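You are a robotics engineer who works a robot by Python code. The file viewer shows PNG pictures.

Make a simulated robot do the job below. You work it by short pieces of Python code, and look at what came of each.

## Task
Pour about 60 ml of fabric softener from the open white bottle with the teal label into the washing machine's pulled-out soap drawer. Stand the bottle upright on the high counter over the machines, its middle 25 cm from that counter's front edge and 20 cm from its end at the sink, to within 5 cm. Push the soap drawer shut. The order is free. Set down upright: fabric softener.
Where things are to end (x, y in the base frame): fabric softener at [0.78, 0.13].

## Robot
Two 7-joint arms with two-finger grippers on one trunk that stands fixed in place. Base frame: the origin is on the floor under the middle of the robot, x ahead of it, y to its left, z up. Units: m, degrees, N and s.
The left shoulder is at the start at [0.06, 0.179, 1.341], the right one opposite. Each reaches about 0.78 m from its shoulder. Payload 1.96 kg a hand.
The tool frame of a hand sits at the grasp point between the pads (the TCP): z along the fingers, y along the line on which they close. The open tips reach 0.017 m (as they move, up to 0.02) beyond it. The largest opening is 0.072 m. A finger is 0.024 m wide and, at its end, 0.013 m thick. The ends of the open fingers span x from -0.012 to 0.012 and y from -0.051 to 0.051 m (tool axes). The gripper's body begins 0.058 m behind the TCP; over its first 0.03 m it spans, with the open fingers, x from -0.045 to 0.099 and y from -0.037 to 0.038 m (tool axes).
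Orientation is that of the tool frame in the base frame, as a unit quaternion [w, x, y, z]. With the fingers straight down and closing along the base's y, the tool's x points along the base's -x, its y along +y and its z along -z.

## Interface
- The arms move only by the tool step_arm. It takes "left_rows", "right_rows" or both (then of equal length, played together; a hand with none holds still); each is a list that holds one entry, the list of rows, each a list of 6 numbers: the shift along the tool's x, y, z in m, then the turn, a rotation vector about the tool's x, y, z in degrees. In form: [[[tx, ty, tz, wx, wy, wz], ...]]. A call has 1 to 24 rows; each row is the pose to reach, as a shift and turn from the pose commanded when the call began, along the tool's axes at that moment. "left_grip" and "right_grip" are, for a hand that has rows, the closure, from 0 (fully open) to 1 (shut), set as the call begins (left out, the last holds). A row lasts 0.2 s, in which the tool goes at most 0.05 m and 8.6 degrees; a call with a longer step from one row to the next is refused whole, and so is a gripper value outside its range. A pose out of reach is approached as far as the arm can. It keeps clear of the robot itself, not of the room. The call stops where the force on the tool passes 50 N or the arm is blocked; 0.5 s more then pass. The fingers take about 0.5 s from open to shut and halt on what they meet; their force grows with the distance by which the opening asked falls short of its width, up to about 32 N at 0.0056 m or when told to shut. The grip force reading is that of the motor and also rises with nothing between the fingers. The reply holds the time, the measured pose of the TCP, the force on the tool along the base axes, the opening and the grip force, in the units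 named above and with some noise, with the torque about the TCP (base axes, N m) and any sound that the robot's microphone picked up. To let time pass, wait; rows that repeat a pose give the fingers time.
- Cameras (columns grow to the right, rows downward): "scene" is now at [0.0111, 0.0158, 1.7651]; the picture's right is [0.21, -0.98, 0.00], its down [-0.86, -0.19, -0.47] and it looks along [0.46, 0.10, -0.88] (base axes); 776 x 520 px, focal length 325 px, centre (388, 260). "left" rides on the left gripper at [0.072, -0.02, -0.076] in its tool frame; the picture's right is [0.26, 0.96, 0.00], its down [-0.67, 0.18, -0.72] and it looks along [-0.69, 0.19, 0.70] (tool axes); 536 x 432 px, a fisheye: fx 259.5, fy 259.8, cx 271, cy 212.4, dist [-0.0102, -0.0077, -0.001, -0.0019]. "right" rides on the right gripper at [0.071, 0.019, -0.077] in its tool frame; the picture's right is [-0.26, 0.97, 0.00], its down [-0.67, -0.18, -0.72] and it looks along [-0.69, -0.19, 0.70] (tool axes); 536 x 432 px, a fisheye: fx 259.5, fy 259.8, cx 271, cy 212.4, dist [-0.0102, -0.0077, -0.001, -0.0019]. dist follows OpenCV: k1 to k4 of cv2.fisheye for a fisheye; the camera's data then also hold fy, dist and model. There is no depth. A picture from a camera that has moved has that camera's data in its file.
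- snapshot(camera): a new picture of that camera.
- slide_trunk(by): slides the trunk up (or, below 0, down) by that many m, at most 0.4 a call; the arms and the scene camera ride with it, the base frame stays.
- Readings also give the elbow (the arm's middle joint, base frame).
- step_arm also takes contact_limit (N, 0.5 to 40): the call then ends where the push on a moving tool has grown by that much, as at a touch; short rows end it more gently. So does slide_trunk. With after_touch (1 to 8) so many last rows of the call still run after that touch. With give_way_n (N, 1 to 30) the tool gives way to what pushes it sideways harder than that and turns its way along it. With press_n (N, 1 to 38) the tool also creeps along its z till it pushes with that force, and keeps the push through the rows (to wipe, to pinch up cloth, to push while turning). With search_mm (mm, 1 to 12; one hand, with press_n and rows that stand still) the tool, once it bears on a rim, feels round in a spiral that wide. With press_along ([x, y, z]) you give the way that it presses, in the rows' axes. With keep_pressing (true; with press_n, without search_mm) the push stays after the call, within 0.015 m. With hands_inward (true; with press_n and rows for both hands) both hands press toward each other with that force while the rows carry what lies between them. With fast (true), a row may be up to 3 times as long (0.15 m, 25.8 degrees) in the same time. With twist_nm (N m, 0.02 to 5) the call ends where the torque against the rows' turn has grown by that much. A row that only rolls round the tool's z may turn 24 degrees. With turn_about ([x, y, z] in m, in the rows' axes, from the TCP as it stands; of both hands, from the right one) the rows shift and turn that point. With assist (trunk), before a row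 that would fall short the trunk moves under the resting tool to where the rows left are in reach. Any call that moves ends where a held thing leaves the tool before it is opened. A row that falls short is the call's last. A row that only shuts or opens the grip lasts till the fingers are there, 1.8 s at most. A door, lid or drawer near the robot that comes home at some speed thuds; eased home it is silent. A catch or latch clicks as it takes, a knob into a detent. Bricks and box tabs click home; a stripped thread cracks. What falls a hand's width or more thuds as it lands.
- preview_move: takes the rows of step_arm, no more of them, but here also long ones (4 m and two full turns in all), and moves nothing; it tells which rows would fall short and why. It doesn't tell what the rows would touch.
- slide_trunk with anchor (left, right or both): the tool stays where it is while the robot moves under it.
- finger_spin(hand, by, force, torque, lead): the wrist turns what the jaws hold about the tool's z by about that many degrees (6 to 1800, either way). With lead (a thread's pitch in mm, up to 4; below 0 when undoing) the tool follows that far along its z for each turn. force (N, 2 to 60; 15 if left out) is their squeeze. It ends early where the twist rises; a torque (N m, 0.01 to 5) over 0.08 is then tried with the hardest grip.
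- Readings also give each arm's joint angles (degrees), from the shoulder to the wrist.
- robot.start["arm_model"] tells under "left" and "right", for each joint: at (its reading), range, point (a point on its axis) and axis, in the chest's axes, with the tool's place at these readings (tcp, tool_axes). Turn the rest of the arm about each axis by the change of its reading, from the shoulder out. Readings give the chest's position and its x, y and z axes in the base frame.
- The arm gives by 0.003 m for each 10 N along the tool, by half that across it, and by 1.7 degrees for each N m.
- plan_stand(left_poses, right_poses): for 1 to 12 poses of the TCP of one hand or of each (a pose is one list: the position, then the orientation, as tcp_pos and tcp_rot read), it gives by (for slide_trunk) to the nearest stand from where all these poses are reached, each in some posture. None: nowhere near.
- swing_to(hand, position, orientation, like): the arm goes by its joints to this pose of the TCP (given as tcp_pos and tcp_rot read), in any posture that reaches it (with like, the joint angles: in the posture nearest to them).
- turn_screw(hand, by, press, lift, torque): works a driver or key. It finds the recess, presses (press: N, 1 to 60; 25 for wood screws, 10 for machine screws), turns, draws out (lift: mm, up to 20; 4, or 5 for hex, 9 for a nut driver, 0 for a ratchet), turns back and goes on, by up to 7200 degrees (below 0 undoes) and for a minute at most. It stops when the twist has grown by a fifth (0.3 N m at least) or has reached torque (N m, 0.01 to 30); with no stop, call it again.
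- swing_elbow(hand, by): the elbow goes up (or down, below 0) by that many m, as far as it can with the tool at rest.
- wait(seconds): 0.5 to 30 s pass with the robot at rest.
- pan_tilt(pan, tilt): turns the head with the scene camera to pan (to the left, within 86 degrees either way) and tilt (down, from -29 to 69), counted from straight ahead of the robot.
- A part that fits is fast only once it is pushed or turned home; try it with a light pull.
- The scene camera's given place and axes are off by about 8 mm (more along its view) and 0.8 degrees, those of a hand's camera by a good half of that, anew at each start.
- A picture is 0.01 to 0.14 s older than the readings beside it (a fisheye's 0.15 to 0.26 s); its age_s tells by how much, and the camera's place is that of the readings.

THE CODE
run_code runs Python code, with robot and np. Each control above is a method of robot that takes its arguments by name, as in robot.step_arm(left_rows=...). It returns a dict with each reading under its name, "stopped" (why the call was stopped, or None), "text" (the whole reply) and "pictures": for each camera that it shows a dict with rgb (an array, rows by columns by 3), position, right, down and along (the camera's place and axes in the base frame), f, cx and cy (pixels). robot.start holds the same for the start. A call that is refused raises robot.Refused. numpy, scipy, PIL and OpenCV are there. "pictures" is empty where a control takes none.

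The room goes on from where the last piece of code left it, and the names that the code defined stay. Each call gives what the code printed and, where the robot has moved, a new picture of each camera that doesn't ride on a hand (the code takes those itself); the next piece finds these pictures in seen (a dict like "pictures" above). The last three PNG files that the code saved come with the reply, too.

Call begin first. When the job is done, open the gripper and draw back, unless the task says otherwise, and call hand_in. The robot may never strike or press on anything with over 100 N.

Request:
begin()

```text
The code runs in /workdir/runs/start0.
t: 0.0
left_tcp_pos: [0.5158, 0.2101, 1.3926]
left_tcp_rot: [-0.002, 0.0, 1.0, 0.0]
left_contact_force: [-0.4, 0.0, -0.4]
left_wrist_torque: [-0.01, -0.02, 0.01]
left_finger_gap: 0.0718
left_finger_force: 0.0
left_joint angles: [44.5, 37.8, 66.9, 71.6, 145.7, -91.1, -163.7]
left_elbow: [0.2086, 0.2778, 1.548]
right_tcp_pos: [0.3893, -0.1044, 1.2616]
right_tcp_rot: [-0.001, 0.0, 1.0, -0.001]
right_contact_force: [-0.6, 0.1, -0.2]
right_wrist_torque: [0.0, -0.03, -0.01]
right_finger_gap: 0.0722
right_finger_force: 0.1
right_joint angles: [-15.0, 5.5, -2.5, 120.4, 0.3, 54.0, 12.3]
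right_elbow: [0.1197, -0.1651, 1.6061]
trunk travel left (down, up): [-0.886, 0.104]
chest position: [0.0036, 0.0015, 1.3406]
chest axes: [[1.0, 0.0, -0.0018], [0.0, 1.0, -0.0005], [0.0018, 0.0005, 1.0]]
head pan, tilt: [12.3, 61.7]
at 0 s; pictures: scene
```

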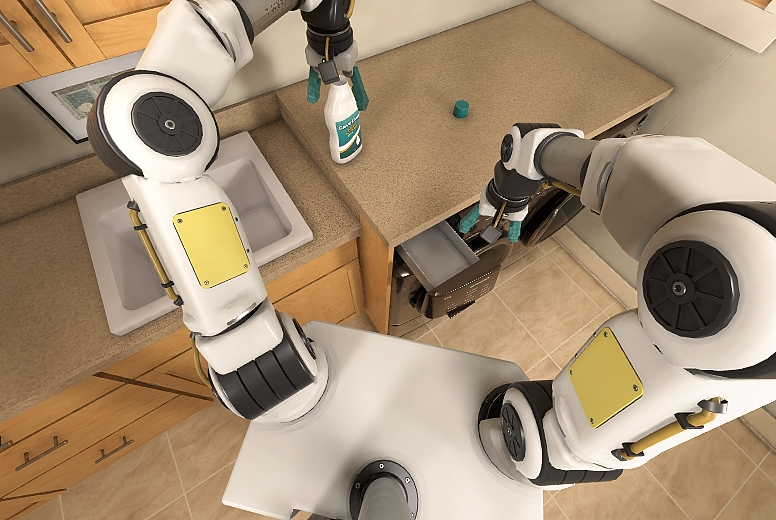

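```python
import json
from PIL import Image
s=robot.start
for k,v in s.items():
    if k not in('pictures','text'): print(k, v)
for k,v in s['pictures'].items():
    print(k,{a:b for a,b in v.items() if a!='rgb'})
def save(p,name,scale=1,crop=None):
    im=Image.fromarray(p['rgb'])
    if crop: im=im.crop(crop)
    if scale!=1: im=im.resize((int(im.width*scale),int(im.height*scale)),Image.LANCZOS)
    im.save(name)
L0=robot.snapshot(camera='left'); R0=robot.snapshot(camera='right')
print(L0.keys(), L0['text'])
L0=L0['pictures']['left']; R0=R0['pictures']['right']
print({a:b for a,b in L0.items() if a!='rgb'})
S0=s['pictures']['scene']
save(L0,'l0.png',2);save(R0,'r0.png',2);save(S0,'s0.png',2)
```

```text
stopped None
t 0.0
left_tcp_pos [0.5158, 0.2101, 1.3926]
left_tcp_rot [-0.002, 0.0, 1.0, 0.0]
left_contact_force [-0.4, 0.0, -0.4]
left_wrist_torque [-0.01, -0.02, 0.01]
left_finger_gap 0.0718
left_finger_force 0.0
left_joint angles [44.5, 37.8, 66.9, 71.6, 145.7, -91.1, -163.7]
left_elbow [0.2086, 0.2778, 1.548]
right_tcp_pos [0.3893, -0.1044, 1.2616]
right_tcp_rot [-0.001, 0.0, 1.0, -0.001]
right_contact_force [-0.6, 0.1, -0.2]
right_wrist_torque [0.0, -0.03, -0.01]
right_finger_gap 0.0722
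right_finger_force 0.1
right_joint angles [-15.0, 5.5, -2.5, 120.4, 0.3, 54.0, 12.3]
right_elbow [0.1197, -0.1651, 1.6061]
trunk travel left (down, up) [-0.886, 0.104]
chest position [0.0036, 0.0015, 1.3406]
chest axes [[1.0, 0.0, -0.0018], [0.0, 1.0, -0.0005], [0.0018, 0.0005, 1.0]]
head pan, tilt [12.3, 61.7]
arm_model {'left': {'at': [44.52, 37.82, 66.86, 71.62, 145.65, -91.13, -163.72], 'range': [[-129.0, 129.0], [-18.0, 155.0], [-147.0, 147.0], [2.0, 147.0], [-164.0, 164.0], [-115.0, 55.0], [-172.0, 172.0]], 'point': [[0.0578, 0.178, -0.0994], [0.0576, 0.1779, 0.0006], [0.0929, 0.2127, 0.0646], [0.2052, 0.2787, 0.2058], [0.3062, 0.2695, 0.2365], [0.5106, 0.2099, 0.2412], [0.5107, 0.2099, 0.1712]], 'axis': [[-0.0018, -0.0005, 1.0], [-0.7011, 0.7131, -0.0009], [-0.4359, -0.4296, -0.7909], [0.2434, 0.7897, -0.5631], [-0.9597, 0.2801, -0.0219], [-0.2802, -0.9599, -0.0012], [-0.0025, -0.0005, 1.0]], 'slides': [False, False, False, False, False, False, False], 'tcp': [0.511, 0.21, 0.0532], 'tool_axes': [[-1.0, -0.0001, -0.0025], [-0.0001, 1.0, 0.0005], [0.0025, 0.0005, -1.0]]}, 'right': {'at': [-15.0, 5.5, -2.48, 120.42, 0.31, 54.04, 12.34], 'range': [[-129.0, 129.0], [-18.0, 155.0], [-147.0, 147.0], [2.0, 147.0], [-164.0, 164.0], [-115.0, 55.0], [-172.0, 172.0]], 'point': [[0.0578, -0.1791, -0.0996], [0.0576, -0.1792, 0.0004], [0.065, -0.1772, 0.081], [0.1157, -0.1652, 0.2659], [0.2148, -0.1433, 0.2353], [0.3835, -0.1063, 0.1107], [0.3836, -0.1062, 0.0407]], 'axis': [[0.0018, 0.0005, -1.0], [-0.2589, 0.9659, 0.0], [0.0908, 0.0243, 0.9956], [-0.217, 0.9762, -0.0041], [0.7921, 0.1737, -0.5851], [-0.2139, 0.9769, 0.0004], [0.0024, 0.0009, -1.0]], 'slides': [False, False, False, False, False, False, False], 'tcp': [0.3839, -0.1061, -0.0773], 'tool_axes': [[-1.0, -0.0001, -0.0024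], [-0.0001, 1.0, 0.0009], [0.0024, 0.0009, -1.0]]}}
scene {'position': array([0.0111, 0.0158, 1.7651]), 'right': array([ 2.138e-01, -9.769e-01,  1.000e-04]), 'down': array([-0.8609, -0.1885, -0.4727]), 'along': array([ 0.4617,  0.101 , -0.8812]), 'f': 325.4, 'cx': 388.0, 'cy': 260.0, 'age_s': 0.023}
right {'position': array([ 0.3166, -0.0838,  1.3398]), 'right': array([2.621e-01, 9.650e-01, 6.000e-04]), 'down': array([ 0.6745, -0.1835,  0.7151]), 'along': array([ 0.6902, -0.1871, -0.699 ]), 'f': 259.5, 'cx': 271.0, 'cy': 212.4, 'fy': 259.8, 'dist': array([-0.0102, -0.0077, -0.001 , -0.0019]), 'model': 'fisheye', 'age_s': 0.176}
left {'position': array([0.4453, 0.1909, 1.468 ]), 'right': array([-0.2601,  0.9655, -0.0017]), 'down': array([0.6754, 0.1831, 0.7143]), 'along': array([ 0.6901,  0.1846, -0.6998]), 'f': 259.5, 'cx': 271.0, 'cy': 212.4, 'fy': 259.8, 'dist': array([-0.0102, -0.0077, -0.001 , -0.0019]), 'model': 'fisheye', 'age_s': 0.17}
dict_keys(['stopped', 'text', 'taken', 'pictures']) taken
{'position': array([0.4453, 0.1909, 1.468 ]), 'right': array([-0.2601,  0.9655, -0.0017]), 'down': array([0.6754, 0.1831, 0.7143]), 'along': array([ 0.6901,  0.1846, -0.6998]), 'f': 259.5, 'cx': 271.0, 'cy': 212.4, 'fy': 259.8, 'dist': array([-0.0102, -0.0077, -0.001 , -0.0019]), 'model': 'fisheye', 'age_s': 0.17}
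at 0 s; pictures: l0.png, r0.png, s0.png
```

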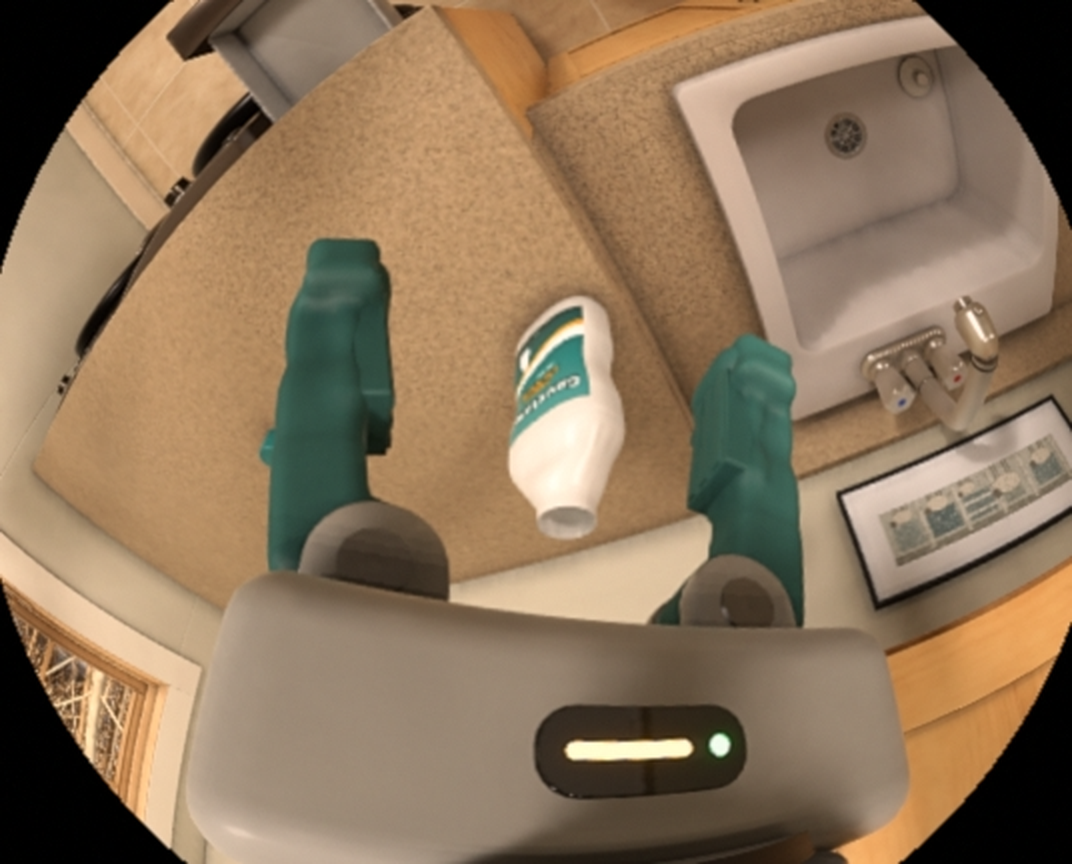

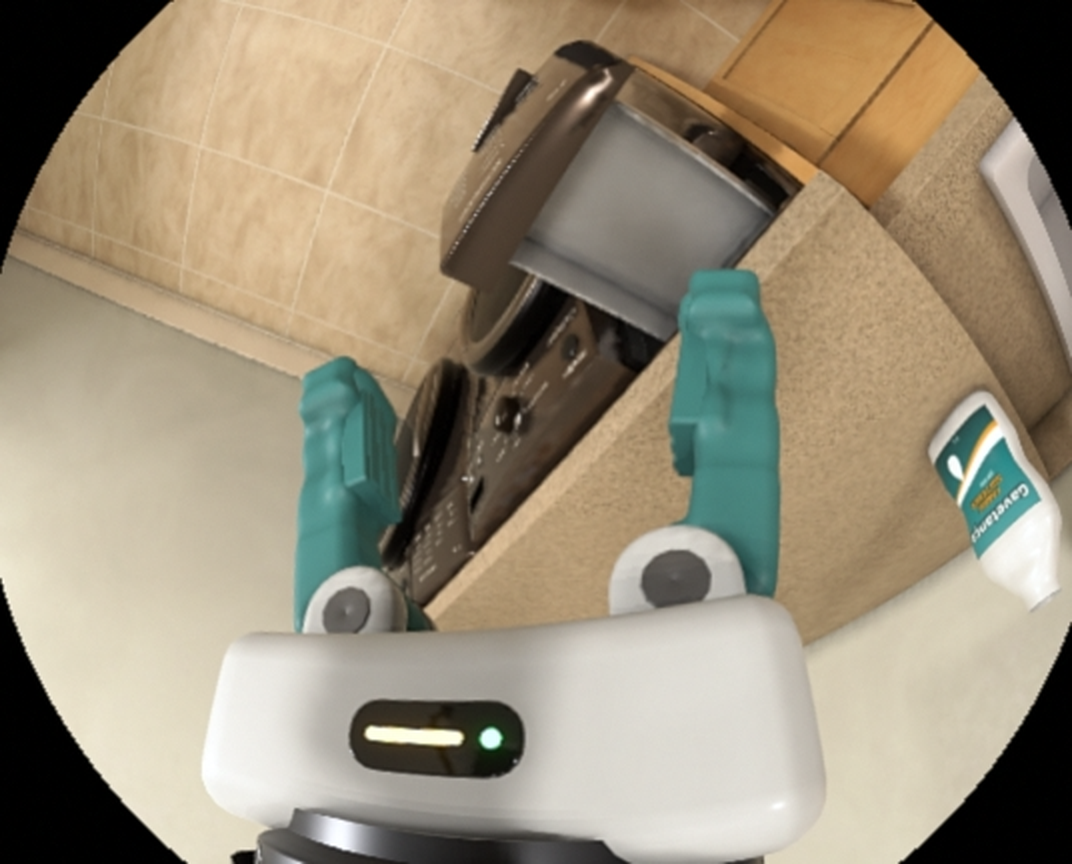

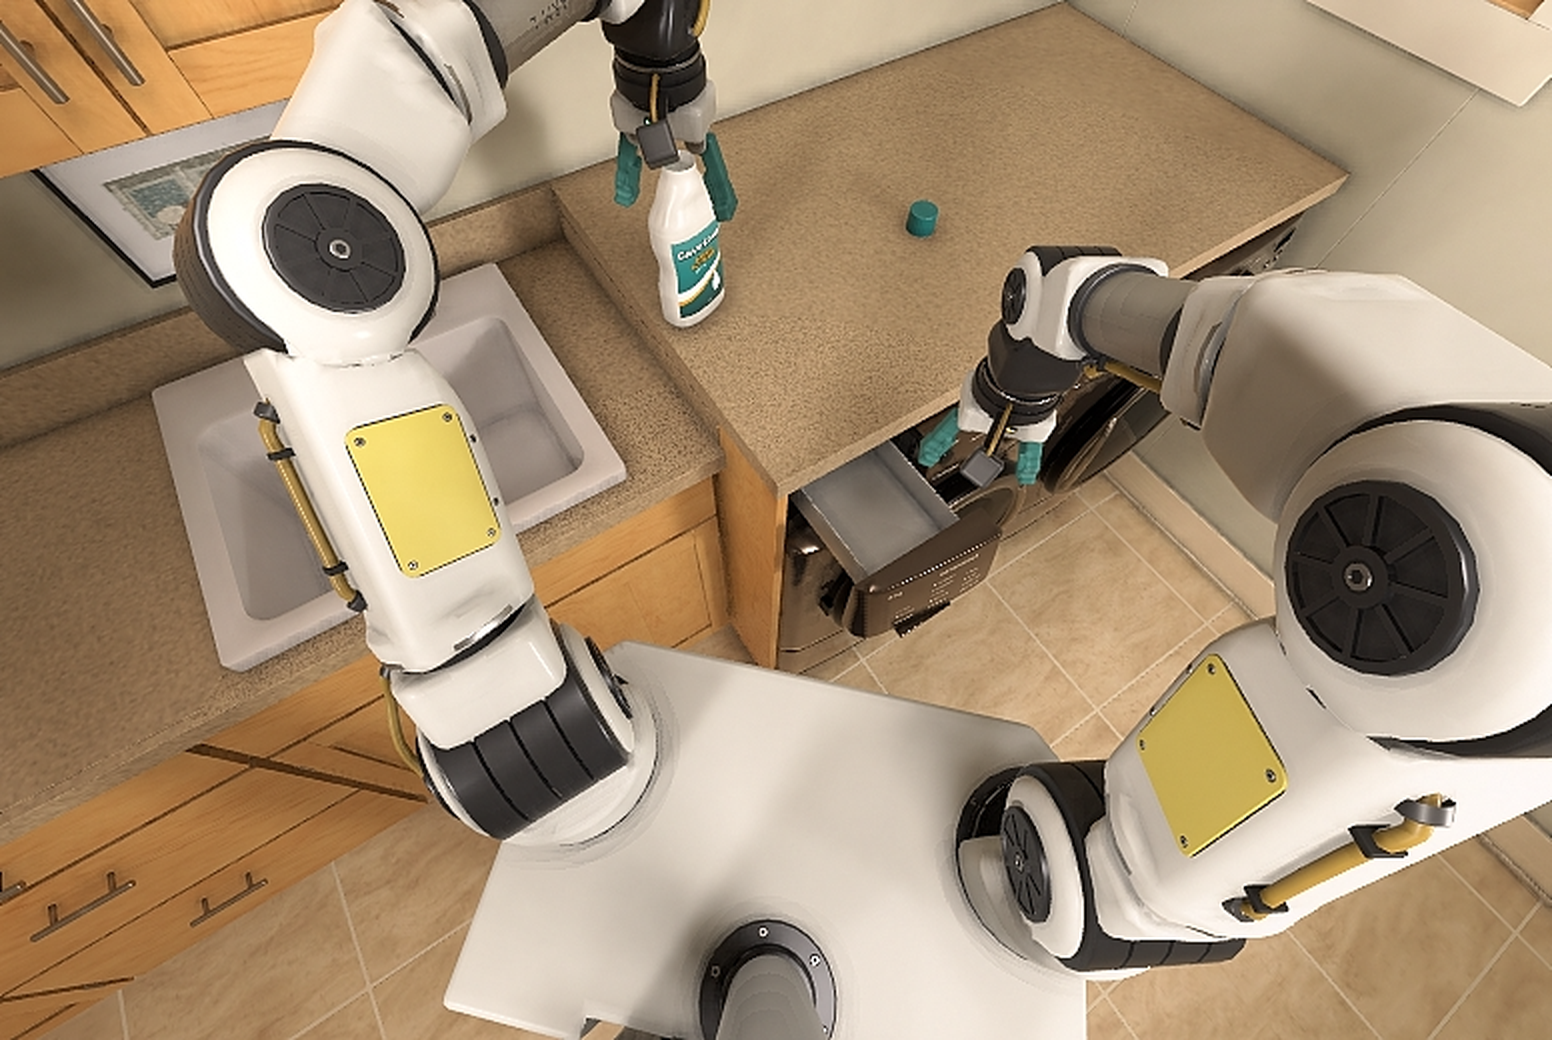

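```python
import cv2
from scipy.spatial.transform import Rotation as Rot
from PIL import ImageDraw
def ray(p,u,v):
    if p.get('model')=='fisheye':
        K=np.array([[p['f'],0,p['cx']],[0,p['fy'],p['cy']],[0,0,1.]])
        xd=(u-p['cx'])/p['f']; yd=(v-p['cy'])/p['fy']
        td=np.hypot(xd,yd); th=td; k=p['dist']
        for _ in range(20):
            th=td/(1+k[0]*th**2+k[1]*th**4+k[2]*th**6+k[3]*th**8)
        d=np.array([np.sin(th)*xd/max(td,1e-9),np.sin(th)*yd/max(td,1e-9),np.cos(th)])
    else:
        d=np.array([(u-p['cx'])/p['f'],(v-p['cy'])/p['f'],1.])
    w=d[0]*np.array(p['right'])+d[1]*np.array(p['down'])+d[2]*np.array(p['along'])
    return np.array(p['position']),w/np.linalg.norm(w)
def proj(p,X):
    d=np.array(X)-p['position']; c=np.array([d@p['right'],d@p['down'],d@p['along']])
    if p.get('model')=='fisheye':
        r=np.hypot(c[0],c[1]); th=np.arctan2(r,c[2]); k=p['dist']
        td=th*(1+k[0]*th**2+k[1]*th**4+k[2]*th**6+k[3]*th**8)
        return np.array([p['cx']+p['f']*td*c[0]/max(r,1e-9),p['cy']+p['fy']*td*c[1]/max(r,1e-9)])
    return np.array([p['cx']+p['f']*c[0]/c[2],p['cy']+p['f']*c[1]/c[2]])
def tri(*obs):
    A=np.zeros((3,3));b=np.zeros(3);rs=[]
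    for p,u,v in obs:
        o,d=ray(p,u,v);M=np.eye(3)-np.outer(d,d);A+=M;b+=M@o;rs.append((o,M))
    X=np.linalg.solve(A,b)
    return X.round(4),[round(float(np.linalg.norm(M@(X-o))),4) for o,M in rs]
def onz(p,u,v,z):
    o,d=ray(p,u,v);return (o+d*(z-o[2])/d[2]).round(4)
def zoom(p,name,box,scale=5,pts=None,grid=20):
    im=Image.fromarray(p['rgb']).crop(box).resize((int((box[2]-box[0])*scale),int((box[3]-box[1])*scale)),Image.BICUBIC)
    d=ImageDraw.Draw(im)
    if grid:
        for x in range((box[0]//grid+1)*grid,box[2],grid):
            X=(x+.5-box[0])*scale; d.line([X,0,X,8],fill='red'); d.text((X+2,8),str(x),fill='red')
        for y in range((box[1]//grid+1)*grid,box[3],grid):
            Y=(y+.5-box[1])*scale; d.line([0,Y,8,Y],fill='red'); d.text((10,Y-5),str(y),fill='red')
        for x in range((box[0]//grid+1)*grid,box[2],grid):
            for y in range((box[1]//grid+1)*grid,box[3],grid):
                X=(x+.5-box[0])*scale;Y=(y+.5-box[1])*scale; d.ellipse([X-1,Y-1,X+1,Y+1],fill='red')
    if pts is not None:
        for X in pts:
            u,v=proj(p,X); U=(u+.5-box[0])*scale;V=(v+.5-box[1])*scale
            d.ellipse([U-2,V-2,U+2,V+2],fill='blue')
    im.save(name)
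print('counter corner',tri((S0,389,243),(L0,219,4),(R0,409,84)))
print('mouth',tri((S0,340,79),(L0,283.5,260),(R0,522,300)))
print('cap',tri((S0,461,105),(L0,134,220)))
zoom(S0,'a.png',(290,50,510,330),4)
zoom(L0,'b.png',(70,0,350,290),4)
zoom(R0,'c.png',(200,0,536,320),3.5)
```

```text
counter corner (array([0.4613, 0.1027, 0.9868]), [0.014, 0.005, 0.0115])
mouth (array([0.7556, 0.2968, 1.2549]), [0.0068, 0.0065, 0.0027])
cap (array([ 0.9128, -0.0111,  1.1125]), [0.0078, 0.0078])
at 0 s; pictures: a.png, b.png, c.png
```

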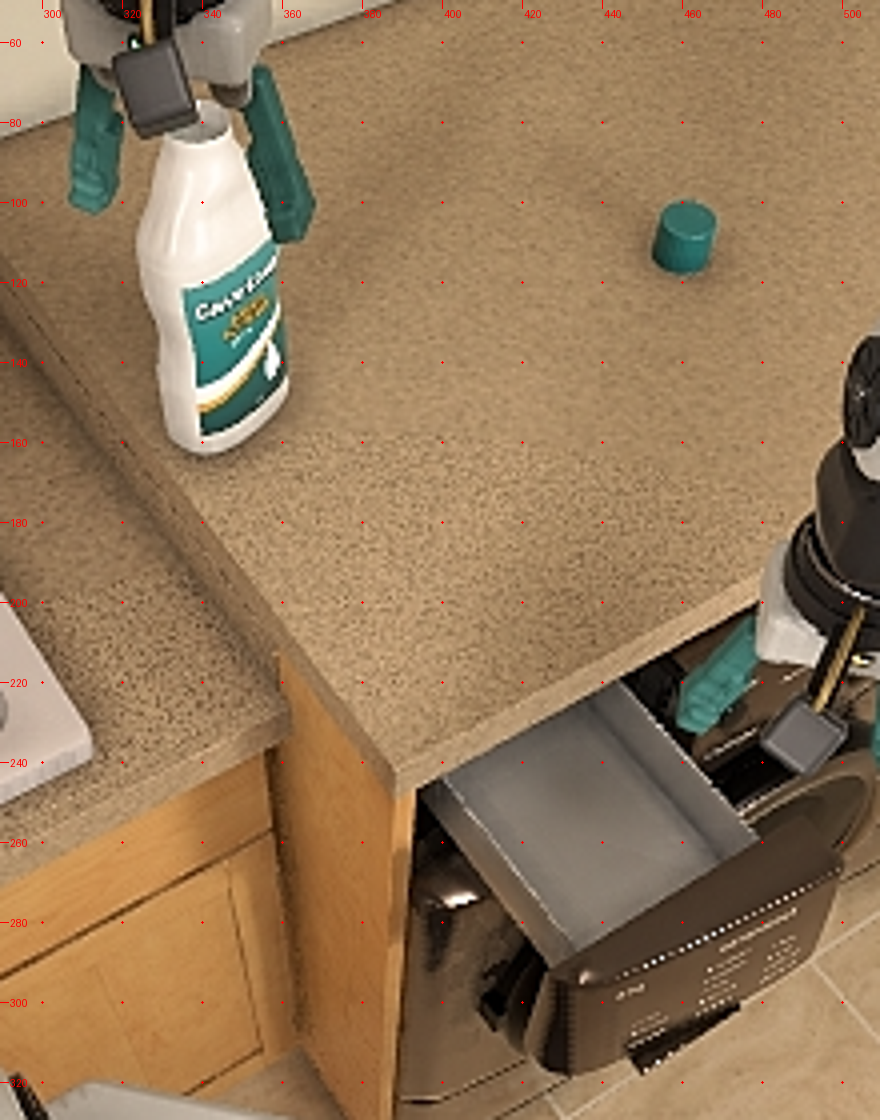

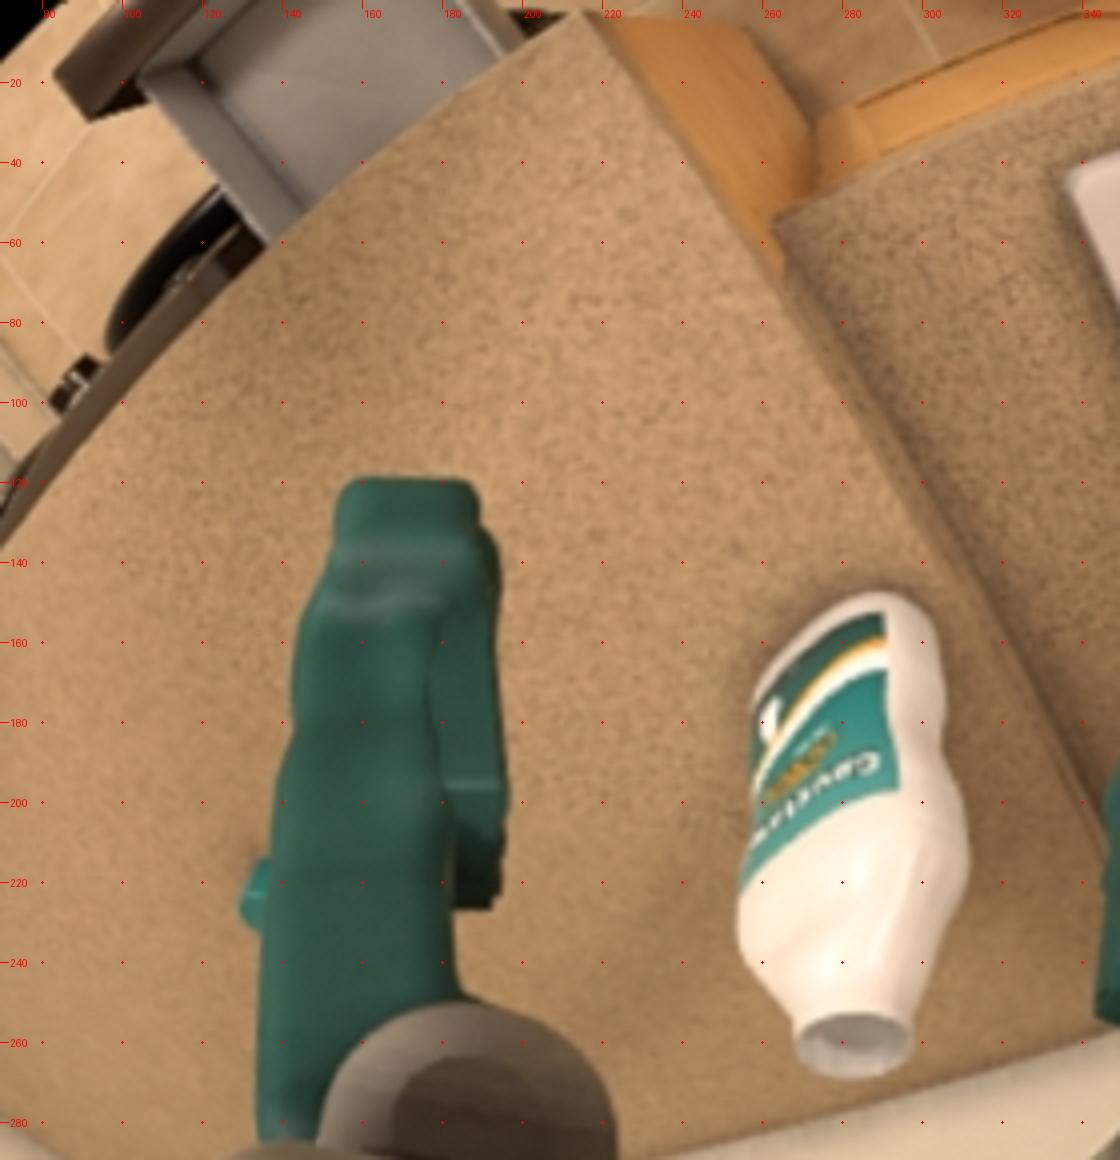

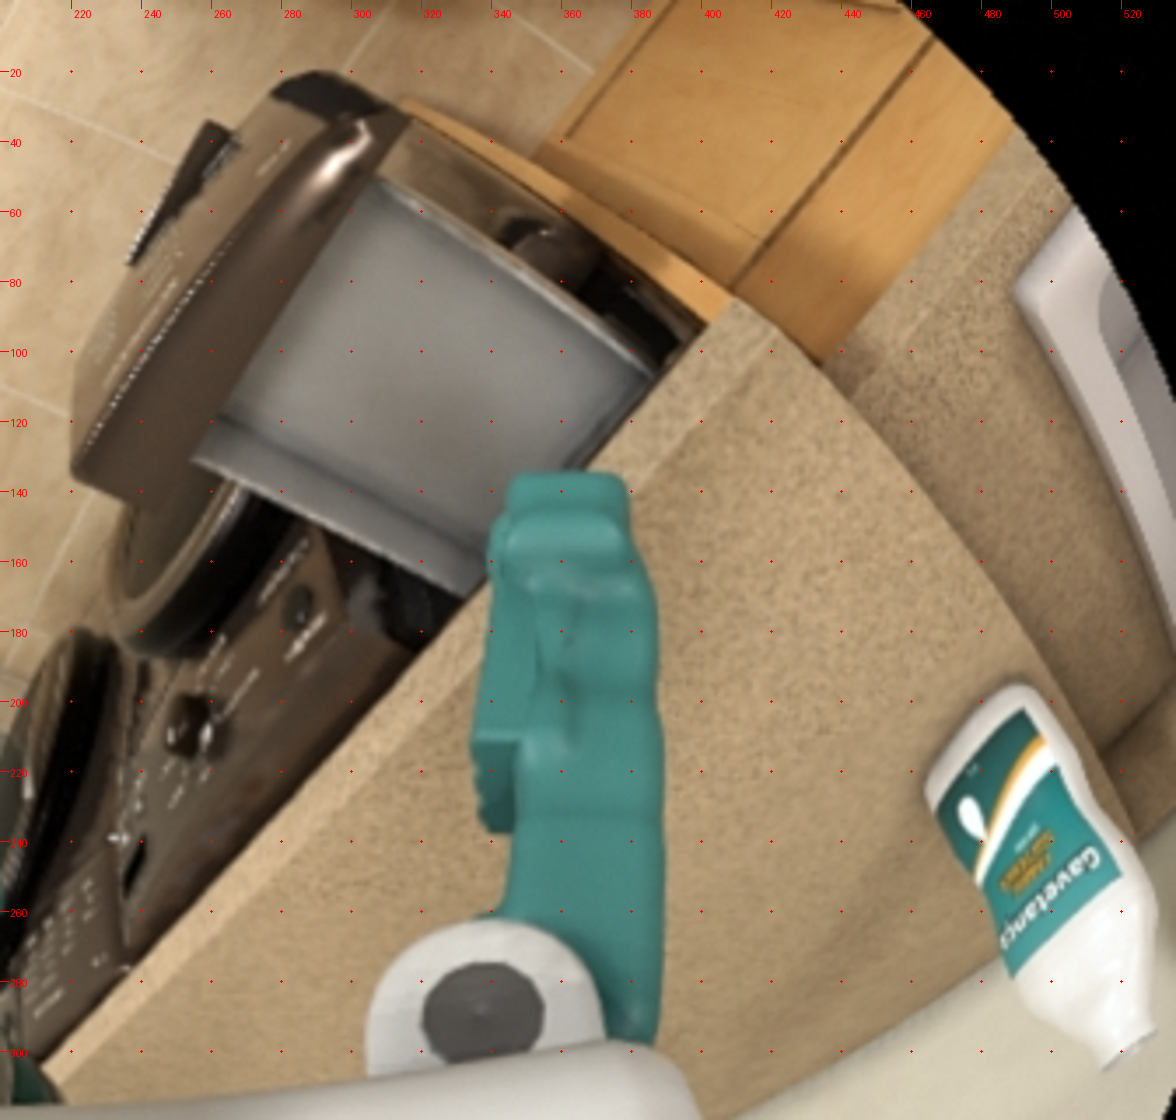

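```python
print('counter top corner',tri((S0,388.5,241),(L0,214.5,2),(R0,420,94)))
print('counter low corner',tri((S0,389,248),(R0,410,84)))
print('drawer far front corner',tri((S0,479,259),(L0,104.5,18),(R0,254.5,131)))
print('drawer near front corner',tri((S0,433,286.5),(R0,307,51)))
print('drawer floor far front',tri((L0,118,15.5),(R0,263,117.5)))
print('panel far top back',tri((L0,91.5,29.5),(R0,237,143)))
print('panel far top front',tri((S0,500,266),(L0,83,18),(R0,221,134)))
print('mouth',tri((S0,339,79.5),(L0,282.5,260.5),(R0,522.5,299.5)))
print('label top left',tri((S0,335,121.5),(L0,294,196.5),(R0,519.5,250.5)))
print('label bot left',tri((S0,339.5,158.5),(L0,290.3,152.5),(R0,492,202)))
print('label top right',tri((L0,254.5,223),(R0,489,278.5)))
print('drop',tri((S0,357.5,139),(L0,262,179),(R0,477,233)))
for z in (1.0,1.02,1.04):
    print(z,onz(S0,388.5,241,z),onz(S0,674.5,86.5,z),onz(S0,275.5,91,z),onz(S0,532,1,z),onz(S0,460,114,z))
```

```text
counter top corner (array([0.4582, 0.1021, 1.0171]), [0.0104, 0.0057, 0.009])
counter low corner (array([0.4756, 0.1138, 0.947 ]), [0.0032, 0.0032])
drawer far front corner (array([ 0.4965, -0.151 ,  0.9564]), [0.0091, 0.0039, 0.0124])
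drawer near front corner (array([ 0.4116, -0.0383,  0.8814]), [0.0077, 0.0077])
drawer floor far front (array([ 0.4986, -0.1456,  0.9093]), [0.0059, 0.0059])
panel far top back (array([ 0.5244, -0.2012,  0.935 ]), [0.0044, 0.0044])
panel far top front (array([ 0.4868, -0.2085,  0.9591]), [0.0085, 0.0004, 0.0086])
mouth (array([0.7543, 0.2971, 1.2552]), [0.0081, 0.007, 0.0022])
label top left (array([0.7008, 0.3017, 1.1716]), [0.0101, 0.0078, 0.0053])
label bot left (array([0.7004, 0.3048, 1.041 ]), [0.0119, 0.0082, 0.0058])
label top right (array([0.7719, 0.2461, 1.1745]), [0.0042, 0.0042])
drop (array([0.7557, 0.2614, 1.0726]), [0.0115, 0.0077, 0.0055])
1.0 [0.4703 0.1148 1.    ] [ 1.3599 -0.7852  1.    ] [1.0159 0.6616 1.    ] [ 1.8924 -0.2589  1.    ] [ 1.0348 -0.0192  1.    ]
1.02 [0.4583 0.1123 1.02  ] [ 1.3246 -0.7643  1.02  ] [0.9896 0.6448 1.02  ] [ 1.8432 -0.2517  1.02  ] [ 1.0081 -0.0183  1.02  ]
1.04 [0.4463 0.1097 1.04  ] [ 1.2893 -0.7433  1.04  ] [0.9634 0.6279 1.04  ] [ 1.7941 -0.2445  1.04  ] [ 0.9813 -0.0173  1.04  ]
at 0 s; pictures: none, as the robot has not moved
```

```python
for t in (1,3,3,6):
    r=robot.wait(seconds=t)
    print(t,r['left_contact_force'],r['left_wrist_torque'],r['right_contact_force'],r['left_tcp_pos'],r['left_tcp_rot'])
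print(r['text']); print(r.keys())
```

```text
1 [0.5, 0.3, 0.7] [0.01, -0.01, -0.01] [0.3, -0.7, -0.1] [0.5154, 0.2103, 1.3926] [-0.002, 0.0, 1.0, -0.001]
3 [0.1, -0.6, -0.3] [0.01, 0.01, -0.02] [-0.5, 0.3, 0.4] [0.5154, 0.2103, 1.3926] [-0.002, 0.0, 1.0, -0.001]
3 [-0.3, -0.6, -0.2] [0.0, 0.01, 0.0] [0.0, 0.1, 0.0] [0.5154, 0.2103, 1.3926] [-0.002, 0.0, 1.0, -0.001]
6 [0.5, -0.4, 0.3] [-0.02, 0.0, 0.01] [-0.6, 0.4, 0.2] [0.5154, 0.2103, 1.3926] [-0.002, 0.0, 1.0, -0.001]
t: 13.0
left_tcp_pos: [0.5154, 0.2103, 1.3926]
left_tcp_rot: [-0.002, 0.0, 1.0, -0.001]
left_contact_force: [0.5, -0.4, 0.3]
left_mean force: [0.06, 0.03, -0.07]
left_wrist_torque: [-0.02, 0.0, 0.01]
left_finger_gap: 0.0718
left_finger_force: 0.0
left_joint angles: [44.6, 37.8, 66.9, 71.7, 145.7, -91.2, -163.8]
left_elbow: [0.2065, 0.2843, 1.5476]
right_tcp_pos: [0.3897, -0.104, 1.2619]
right_tcp_rot: [-0.001, 0.0, 1.0, -0.001]
right_contact_force: [-0.6, 0.4, 0.2]
right_mean force: [0.04, 0.02, 0.07]
right_wrist_torque: [-0.02, 0.03, 0.02]
right_finger_gap: 0.0722
right_finger_force: 0.0
right_joint angles: [-15.0, 5.6, -2.5, 120.3, 0.3, 54.2, 12.4]
right_elbow: [0.1197, -0.1651, 1.6061]
trunk travel left (down, up): [-0.886, 0.104]
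chest position: [0.0036, 0.0015, 1.3406]
chest axes: [[1.0, 0.0, -0.0018], [0.0, 1.0, -0.0005], [0.0018, 0.0005, 1.0]]
head pan, tilt: [12.3, 61.7]
dict_keys(['stopped', 'text', 't', 'left_tcp_pos', 'left_tcp_rot', 'left_contact_force', 'left_mean force', 'left_wrist_torque', 'left_finger_gap', 'left_finger_force', 'left_joint angles', 'left_elbow', 'right_tcp_pos', 'right_tcp_rot', 'right_contact_force', 'right_mean force', 'right_wrist_torque', 'right_finger_gap', 'right_finger_force', 'right_joint angles', 'right_elbow', 'trunk travel left (down, up)', 'chest position', 'chest axes', 'head pan, tilt', 'pictures'])
at 13 s; pictures: scene
```

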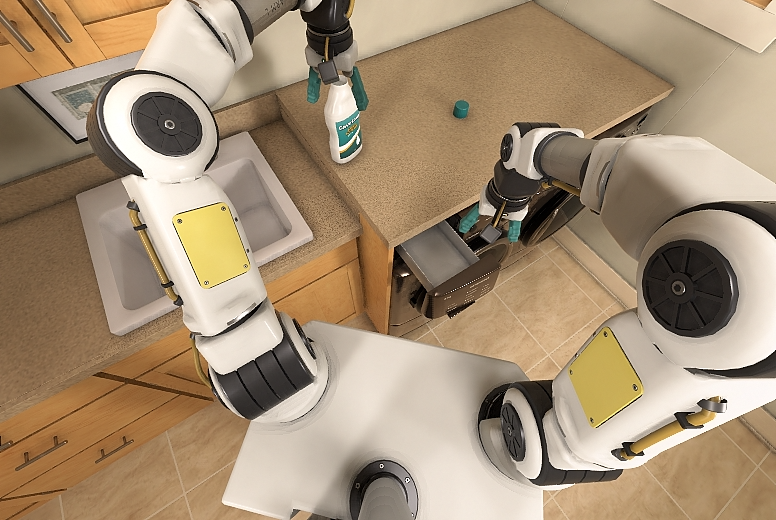

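```python
for t in (0.5,0.5,0.5,0.5,1,1,1,1,3,3,3,3,6,6,10,10):
    r=robot.wait(seconds=t)
    print(t,r['t'],r['left_mean force'],r['right_mean force'])
```

```text
0.5 13.5 [-0.17, -0.1, 0.06] [0.04, -0.17, 0.22]
0.5 14.0 [-0.01, -0.32, 0.38] [0.14, -0.15, -0.57]
0.5 14.5 [-0.21, -0.14, 0.27] [-0.17, 0.4, -0.25]
0.5 15.0 [0.03, 0.01, 0.14] [0.24, -0.25, -0.15]
1 16.0 [-0.05, 0.02, 0.02] [0.03, 0.11, 0.19]
1 17.0 [-0.08, -0.03, -0.11] [0.23, 0.18, -0.05]
1 18.0 [0.25, -0.22, -0.29] [0.12, 0.01, 0.01]
1 19.0 [-0.11, -0.1, -0.17] [-0.04, 0.03, -0.2]
3 22.0 [-0.1, 0.14, -0.04] [0.11, -0.06, 0.08]
3 25.0 [-0.06, 0.01, -0.15] [0.04, -0.1, -0.18]
3 28.0 [-0.08, 0.12, 0.03] [0.09, 0.05, -0.05]
3 31.0 [-0.33, 0.05, 0.08] [0.07, -0.01, -0.02]
6 37.0 [-0.06, 0.06, -0.05] [0.01, 0.07, -0.17]
6 43.0 [0.01, 0.08, -0.05] [0.11, -0.04, -0.01]
10 53.0 [0.0, -0.1, 0.1] [0.02, 0.01, 0.03]
10 63.0 [0.0, -0.01, 0.05] [0.04, -0.07, -0.03]
at 63 s; pictures: scene
```

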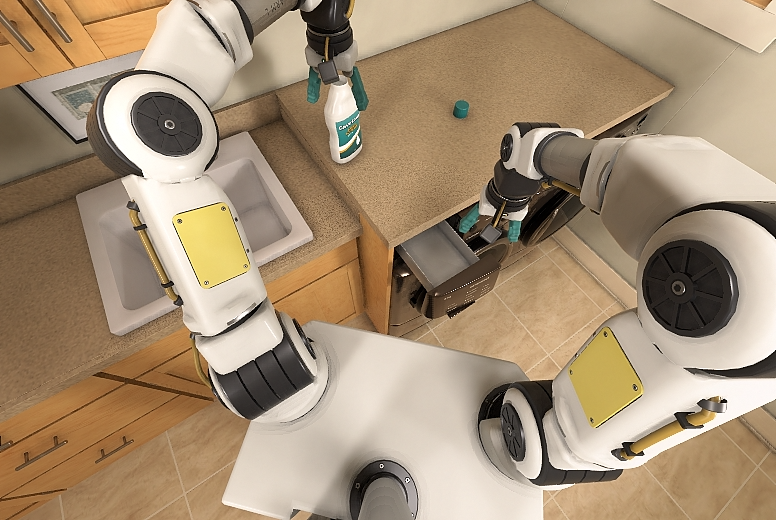

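```python
import time,datetime
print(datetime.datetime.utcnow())
last=r
def q2R(q): return Rot.from_quat([q[1],q[2],q[3],q[0]])
def R2q(R):
    q=R.as_quat(); return [float(q[3]),float(q[0]),float(q[1]),float(q[2])]
def axesR(z,x):
    z=np.array(z,float);z/=np.linalg.norm(z);x=np.array(x,float);x-=z*(x@z);x/=np.linalg.norm(x)
    return Rot.from_matrix(np.c_[x,np.cross(z,x),z])
def pose(h): return np.array(last[h+'_tcp_pos']),q2R(last[h+'_tcp_rot'])
U=np.array([1,1,0])/2**.5; V=np.array([1,-1,0])/2**.5; Z=np.array([0,0,1.])
C=np.array([0.458,0.107,0])
def uvz(u,v,z): return C+u*U+v*V+z*Z
def touv(P): P=np.array(P)-C; return np.array([P@U,P@V,P[2]]).round(4)
AM=robot.start['arm_model']
def fk(h,q,chest=None):
    m=AM[h]; chest=np.array(last['chest position']) if chest is None else np.array(chest)
    R=np.eye(3);t=np.zeros(3);pts=[]
    for i in range(7):
        p=np.array(m['point'][i]);a=np.array(m['axis'][i]);a/=np.linalg.norm(a)
        pts.append(R@p+t)
        Ri=Rot.from_rotvec(a*np.radians(q[i]-m['at'][i])).as_matrix()
        t=R@(p-Ri@p)+t;R=R@Ri
    CA=np.array(last['chest axes']).T
    return CA@(R@np.array(m['tcp'])+t)+chest, Rot.from_matrix(CA@R@np.array(m['tool_axes']).T), np.array(pts)@CA.T+chest
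print(fk('left',last['left_joint angles'])[0],last['left_tcp_pos'])
from scipy.optimize import least_squares
def ik(h,P,R,q0,chest=None,w=0.0005):
    rg=np.array(AM[h]['range']); q0=np.clip(np.array(q0,float),rg[:,0]+2.1,rg[:,1]-2.1)
    def f(q):
        p,r,_=fk(h,q,chest); return np.r_[(p-P)*10,(r*R.inv()).as_rotvec(),w*np.radians(q-q0)]
    s=least_squares(f,q0,bounds=(rg[:,0]+2,rg[:,1]-2),x_scale=50)
    return s.x,np.linalg.norm(s.fun[:6])
def iks(h,P,R,chest=None,n=25):
    rg=np.array(AM[h]['range']);rng=np.random.default_rng(0);out=[]
    for i in range(n):
        q,e=ik(h,P,R,rng.uniform(rg[:,0],rg[:,1]),chest)
        if e<2e-3: out.append(q)
    return out
B=np.array([0.752,0.297,1.02])
for pitch in (0,20):
  for xs in (1,-1):
    zt=V*np.cos(np.radians(pitch))-Z*np.sin(np.radians(pitch))
    R=axesR(zt,xs*Z); P=B+[0,0,0.11]
    print(pitch,xs,robot.plan_stand(left_poses=[list(P)+R2q(R)]))
    for q in iks('left',P,R,n=8): print('   ',q.round(0),fk('left',q)[2][3].round(2),fk('left',q)[2][5].round(2))
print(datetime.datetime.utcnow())
```

```text
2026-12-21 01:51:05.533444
[0.51415081 0.21163087 1.39266237] [0.5154, 0.2103, 1.3926]
0 1 {'stopped': None, 'text': 'by: None', 'by': None, 'pictures': {}}
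0 -1 {'stopped': None, 'text': 'by: None', 'by': None, 'pictures': {}}
20 1 {'stopped': None, 'text': 'by: None', 'by': None, 'pictures': {}}
20 -1 {'stopped': None, 'text': 'by: None', 'by': None, 'pictures': {}}
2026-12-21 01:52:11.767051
at 63 s; pictures: scene
```

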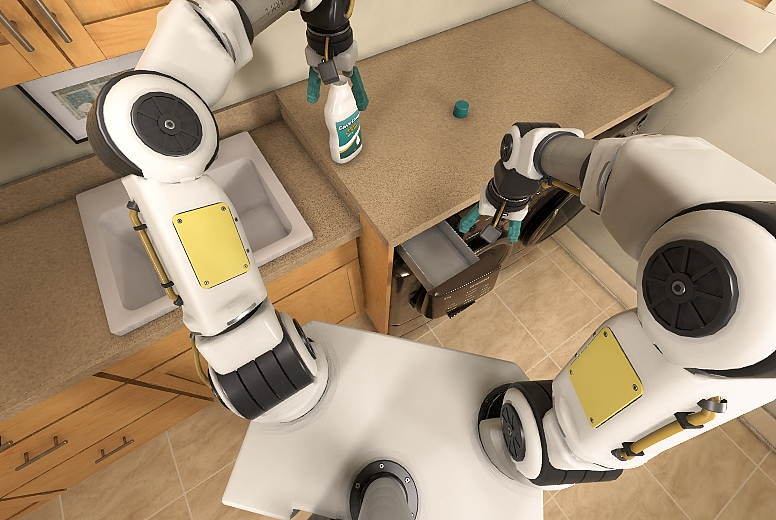

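```python
def rows_to(h,P,R,step=0.035,ang=6.0,n=None,ease=True):
    p0,R0_=pose(h)
    d=R0_.inv().apply(np.array(P)-p0); w=(R0_.inv()*R).as_rotvec()
    k=1.5 if ease else 1
    N=n or max(2,int(np.ceil(k*max(np.linalg.norm(d)/step,np.degrees(np.linalg.norm(w))/ang))))
    s=np.arange(1,N+1)/N
    if ease: s=s*s*(3-2*s)
    return [list(map(float,np.r_[d*a,np.degrees(w)*a])) for a in s]
def brief(r,h):
    print(h,'t',r['t'],'stop',r['stopped'],'p',r[h+'_tcp_pos'],'F',r[h+'_contact_force'],'T',r[h+'_wrist_torque'],'gap',r[h+'_finger_gap'],r[h+'_finger_force'],'q',r[h+'_joint angles'],'el',r[h+'_elbow'])
    ks=set(r.keys())-KEYS
    for k in ks: print('  ',k,r[k])
KEYS=set(r.keys())
def move(h,P,R=None,step=0.035,ang=6.0,quiet=False,ease=True,**kw):
    global last
    if R is None: R=pose(h)[1]
    rows=rows_to(h,P,R,step,ang,ease=ease)
    if len(rows)>24:
        m=int(np.ceil(len(rows)/24)); p0,R0_=pose(h); w=(R0_.inv()*R).as_rotvec()
        for i in range(1,m+1):
            r=move(h,p0+(np.array(P)-p0)*i/m,R0_*Rot.from_rotvec(w*i/m),step*1.05,ang*1.05,quiet or i<m,ease,**kw)
            if r['stopped']: break
        return r
    r=robot.step_arm(**{h+'_rows':[rows]},**kw); last=r
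    if not quiet or r['stopped']:
        brief(r,h); p,Rr=pose(h); print('   err mm',((p-P)*1000).round(1),'deg',round(np.degrees((Rr*R.inv()).magnitude()),2))
    return r
def prev(h,P,R):
    return robot.preview_move(**{h+'_rows':[rows_to(h,P,R,n=12,ease=False)]})['text']
shots={'left':[],'right':[]}
def snap(c,settle=0.5):
    global last
    if settle: last=robot.wait(seconds=settle)
    p=robot.snapshot(camera=c)['pictures'][c]
    if c in shots:
        p['tcp']=pose(c); shots[c].append(p)
    return p
last=robot.wait(seconds=0.5)
snap('left');snap('right')
RD=axesR(-Z,[-1,0,0])
Rz=lambda a: Rot.from_euler('z',a,degrees=True)
for P,R in [([0.45,-0.12,1.15],Rz(45)*RD),([0.40,-0.20,1.15],Rz(45)*RD),([0.45,-0.22,1.15],Rz(90)*RD)]:
    print(prev('right',P,R))
for P,R in [([0.60,0.30,1.36],Rz(-20)*RD),([0.58,0.36,1.28],Rz(-35)*RD),([0.58,0.15,1.28],Rz(30)*RD)]:
    print(prev('left',P,R))
```

```text
every row is in reach
every row is in reach
every row is in reach
left hand would fall short: row 7, 8, 9, 10, 11, 12 (row 7: joint 6, 7 at its end (1 is at the shoulder); short by 0.007 m and 1.0 degrees; the last pose is in reach with the trunk moved by 0.05 m; with assist the robot looks for a place from which the rows are in reach)
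left hand would fall short: row 6, 7, 8, 9, 10, 11, 12 (row 6: joint 6, 7 at its end (1 is at the shoulder); short by 0.015 m and 3.0 degrees; another posture of the arm reaches the last pose; with assist the robot looks for a place from which the rows are in reach)
every row is in reach
at 65 s; pictures: scene
```

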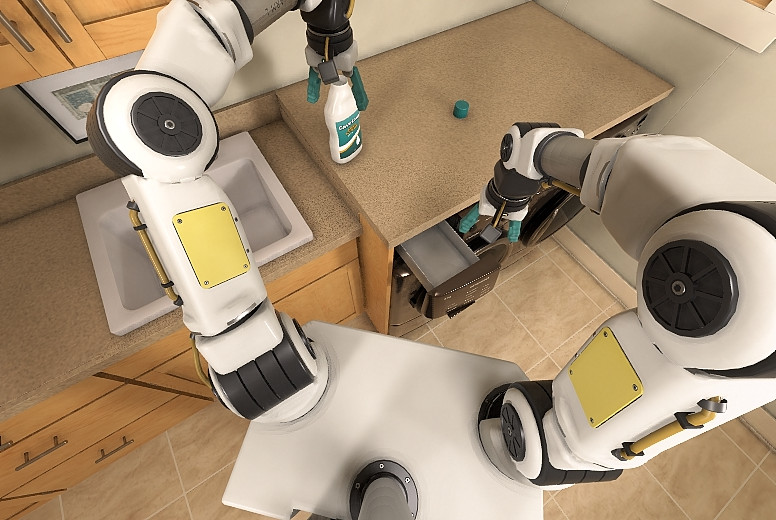

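```python
move('right',[0.42,-0.12,1.15],Rz(45)*RD); R1=snap('right')
move('right',[0.38,-0.22,1.10],Rz(45)*RD); R2=snap('right')
move('right',[0.50,-0.26,1.12],Rz(85)*RD); R3=snap('right')
save(R1,'a.png',2);save(R2,'b.png',2);save(R3,'c.png',2)
```

```text
right t 67.9 stop None p [0.4189, -0.1212, 1.1509] F [-0.6, -0.4, 0.2] T [-0.03, 0.01, -0.02] gap 0.0722 0.1 q [-6.5, 25.2, 2.9, 118.3, -1.9, 36.6, -34.4] el [0.2053, -0.1603, 1.5701]
   right joints allow a turn about the tool's z of [250.0, -180.0]
   err mm [-1.1 -1.2  0.9] deg 0.21
right t 70.1 stop None p [0.3777, -0.2219, 1.0999] F [0.4, -0.2, -0.1] T [0.01, 0.01, -0.01] gap 0.0722 0.1 q [9.8, 28.8, 2.0, 127.5, -1.5, 23.4, -51.8] el [0.2163, -0.2041, 1.5615]
   right joints allow a turn about the tool's z of [280.0, -170.0]
   err mm [-2.3 -1.9 -0.1] deg 0.41
right t 73.1 stop None p [0.5026, -0.2592, 1.1197] F [-0.4, 0.4, 0.2] T [-0.01, -0.02, 0.03] gap 0.0722 0.0 q [19.3, 43.4, 11.5, 94.5, -11.6, 43.4, -87.4] el [0.2598, -0.2414, 1.5129]
   right joints allow a turn about the tool's z of [300.0, -110.0]
   err mm [ 2.6  0.8 -0.3] deg 0.34
at 74 s; pictures: scene, a.png, b.png, c.png
```

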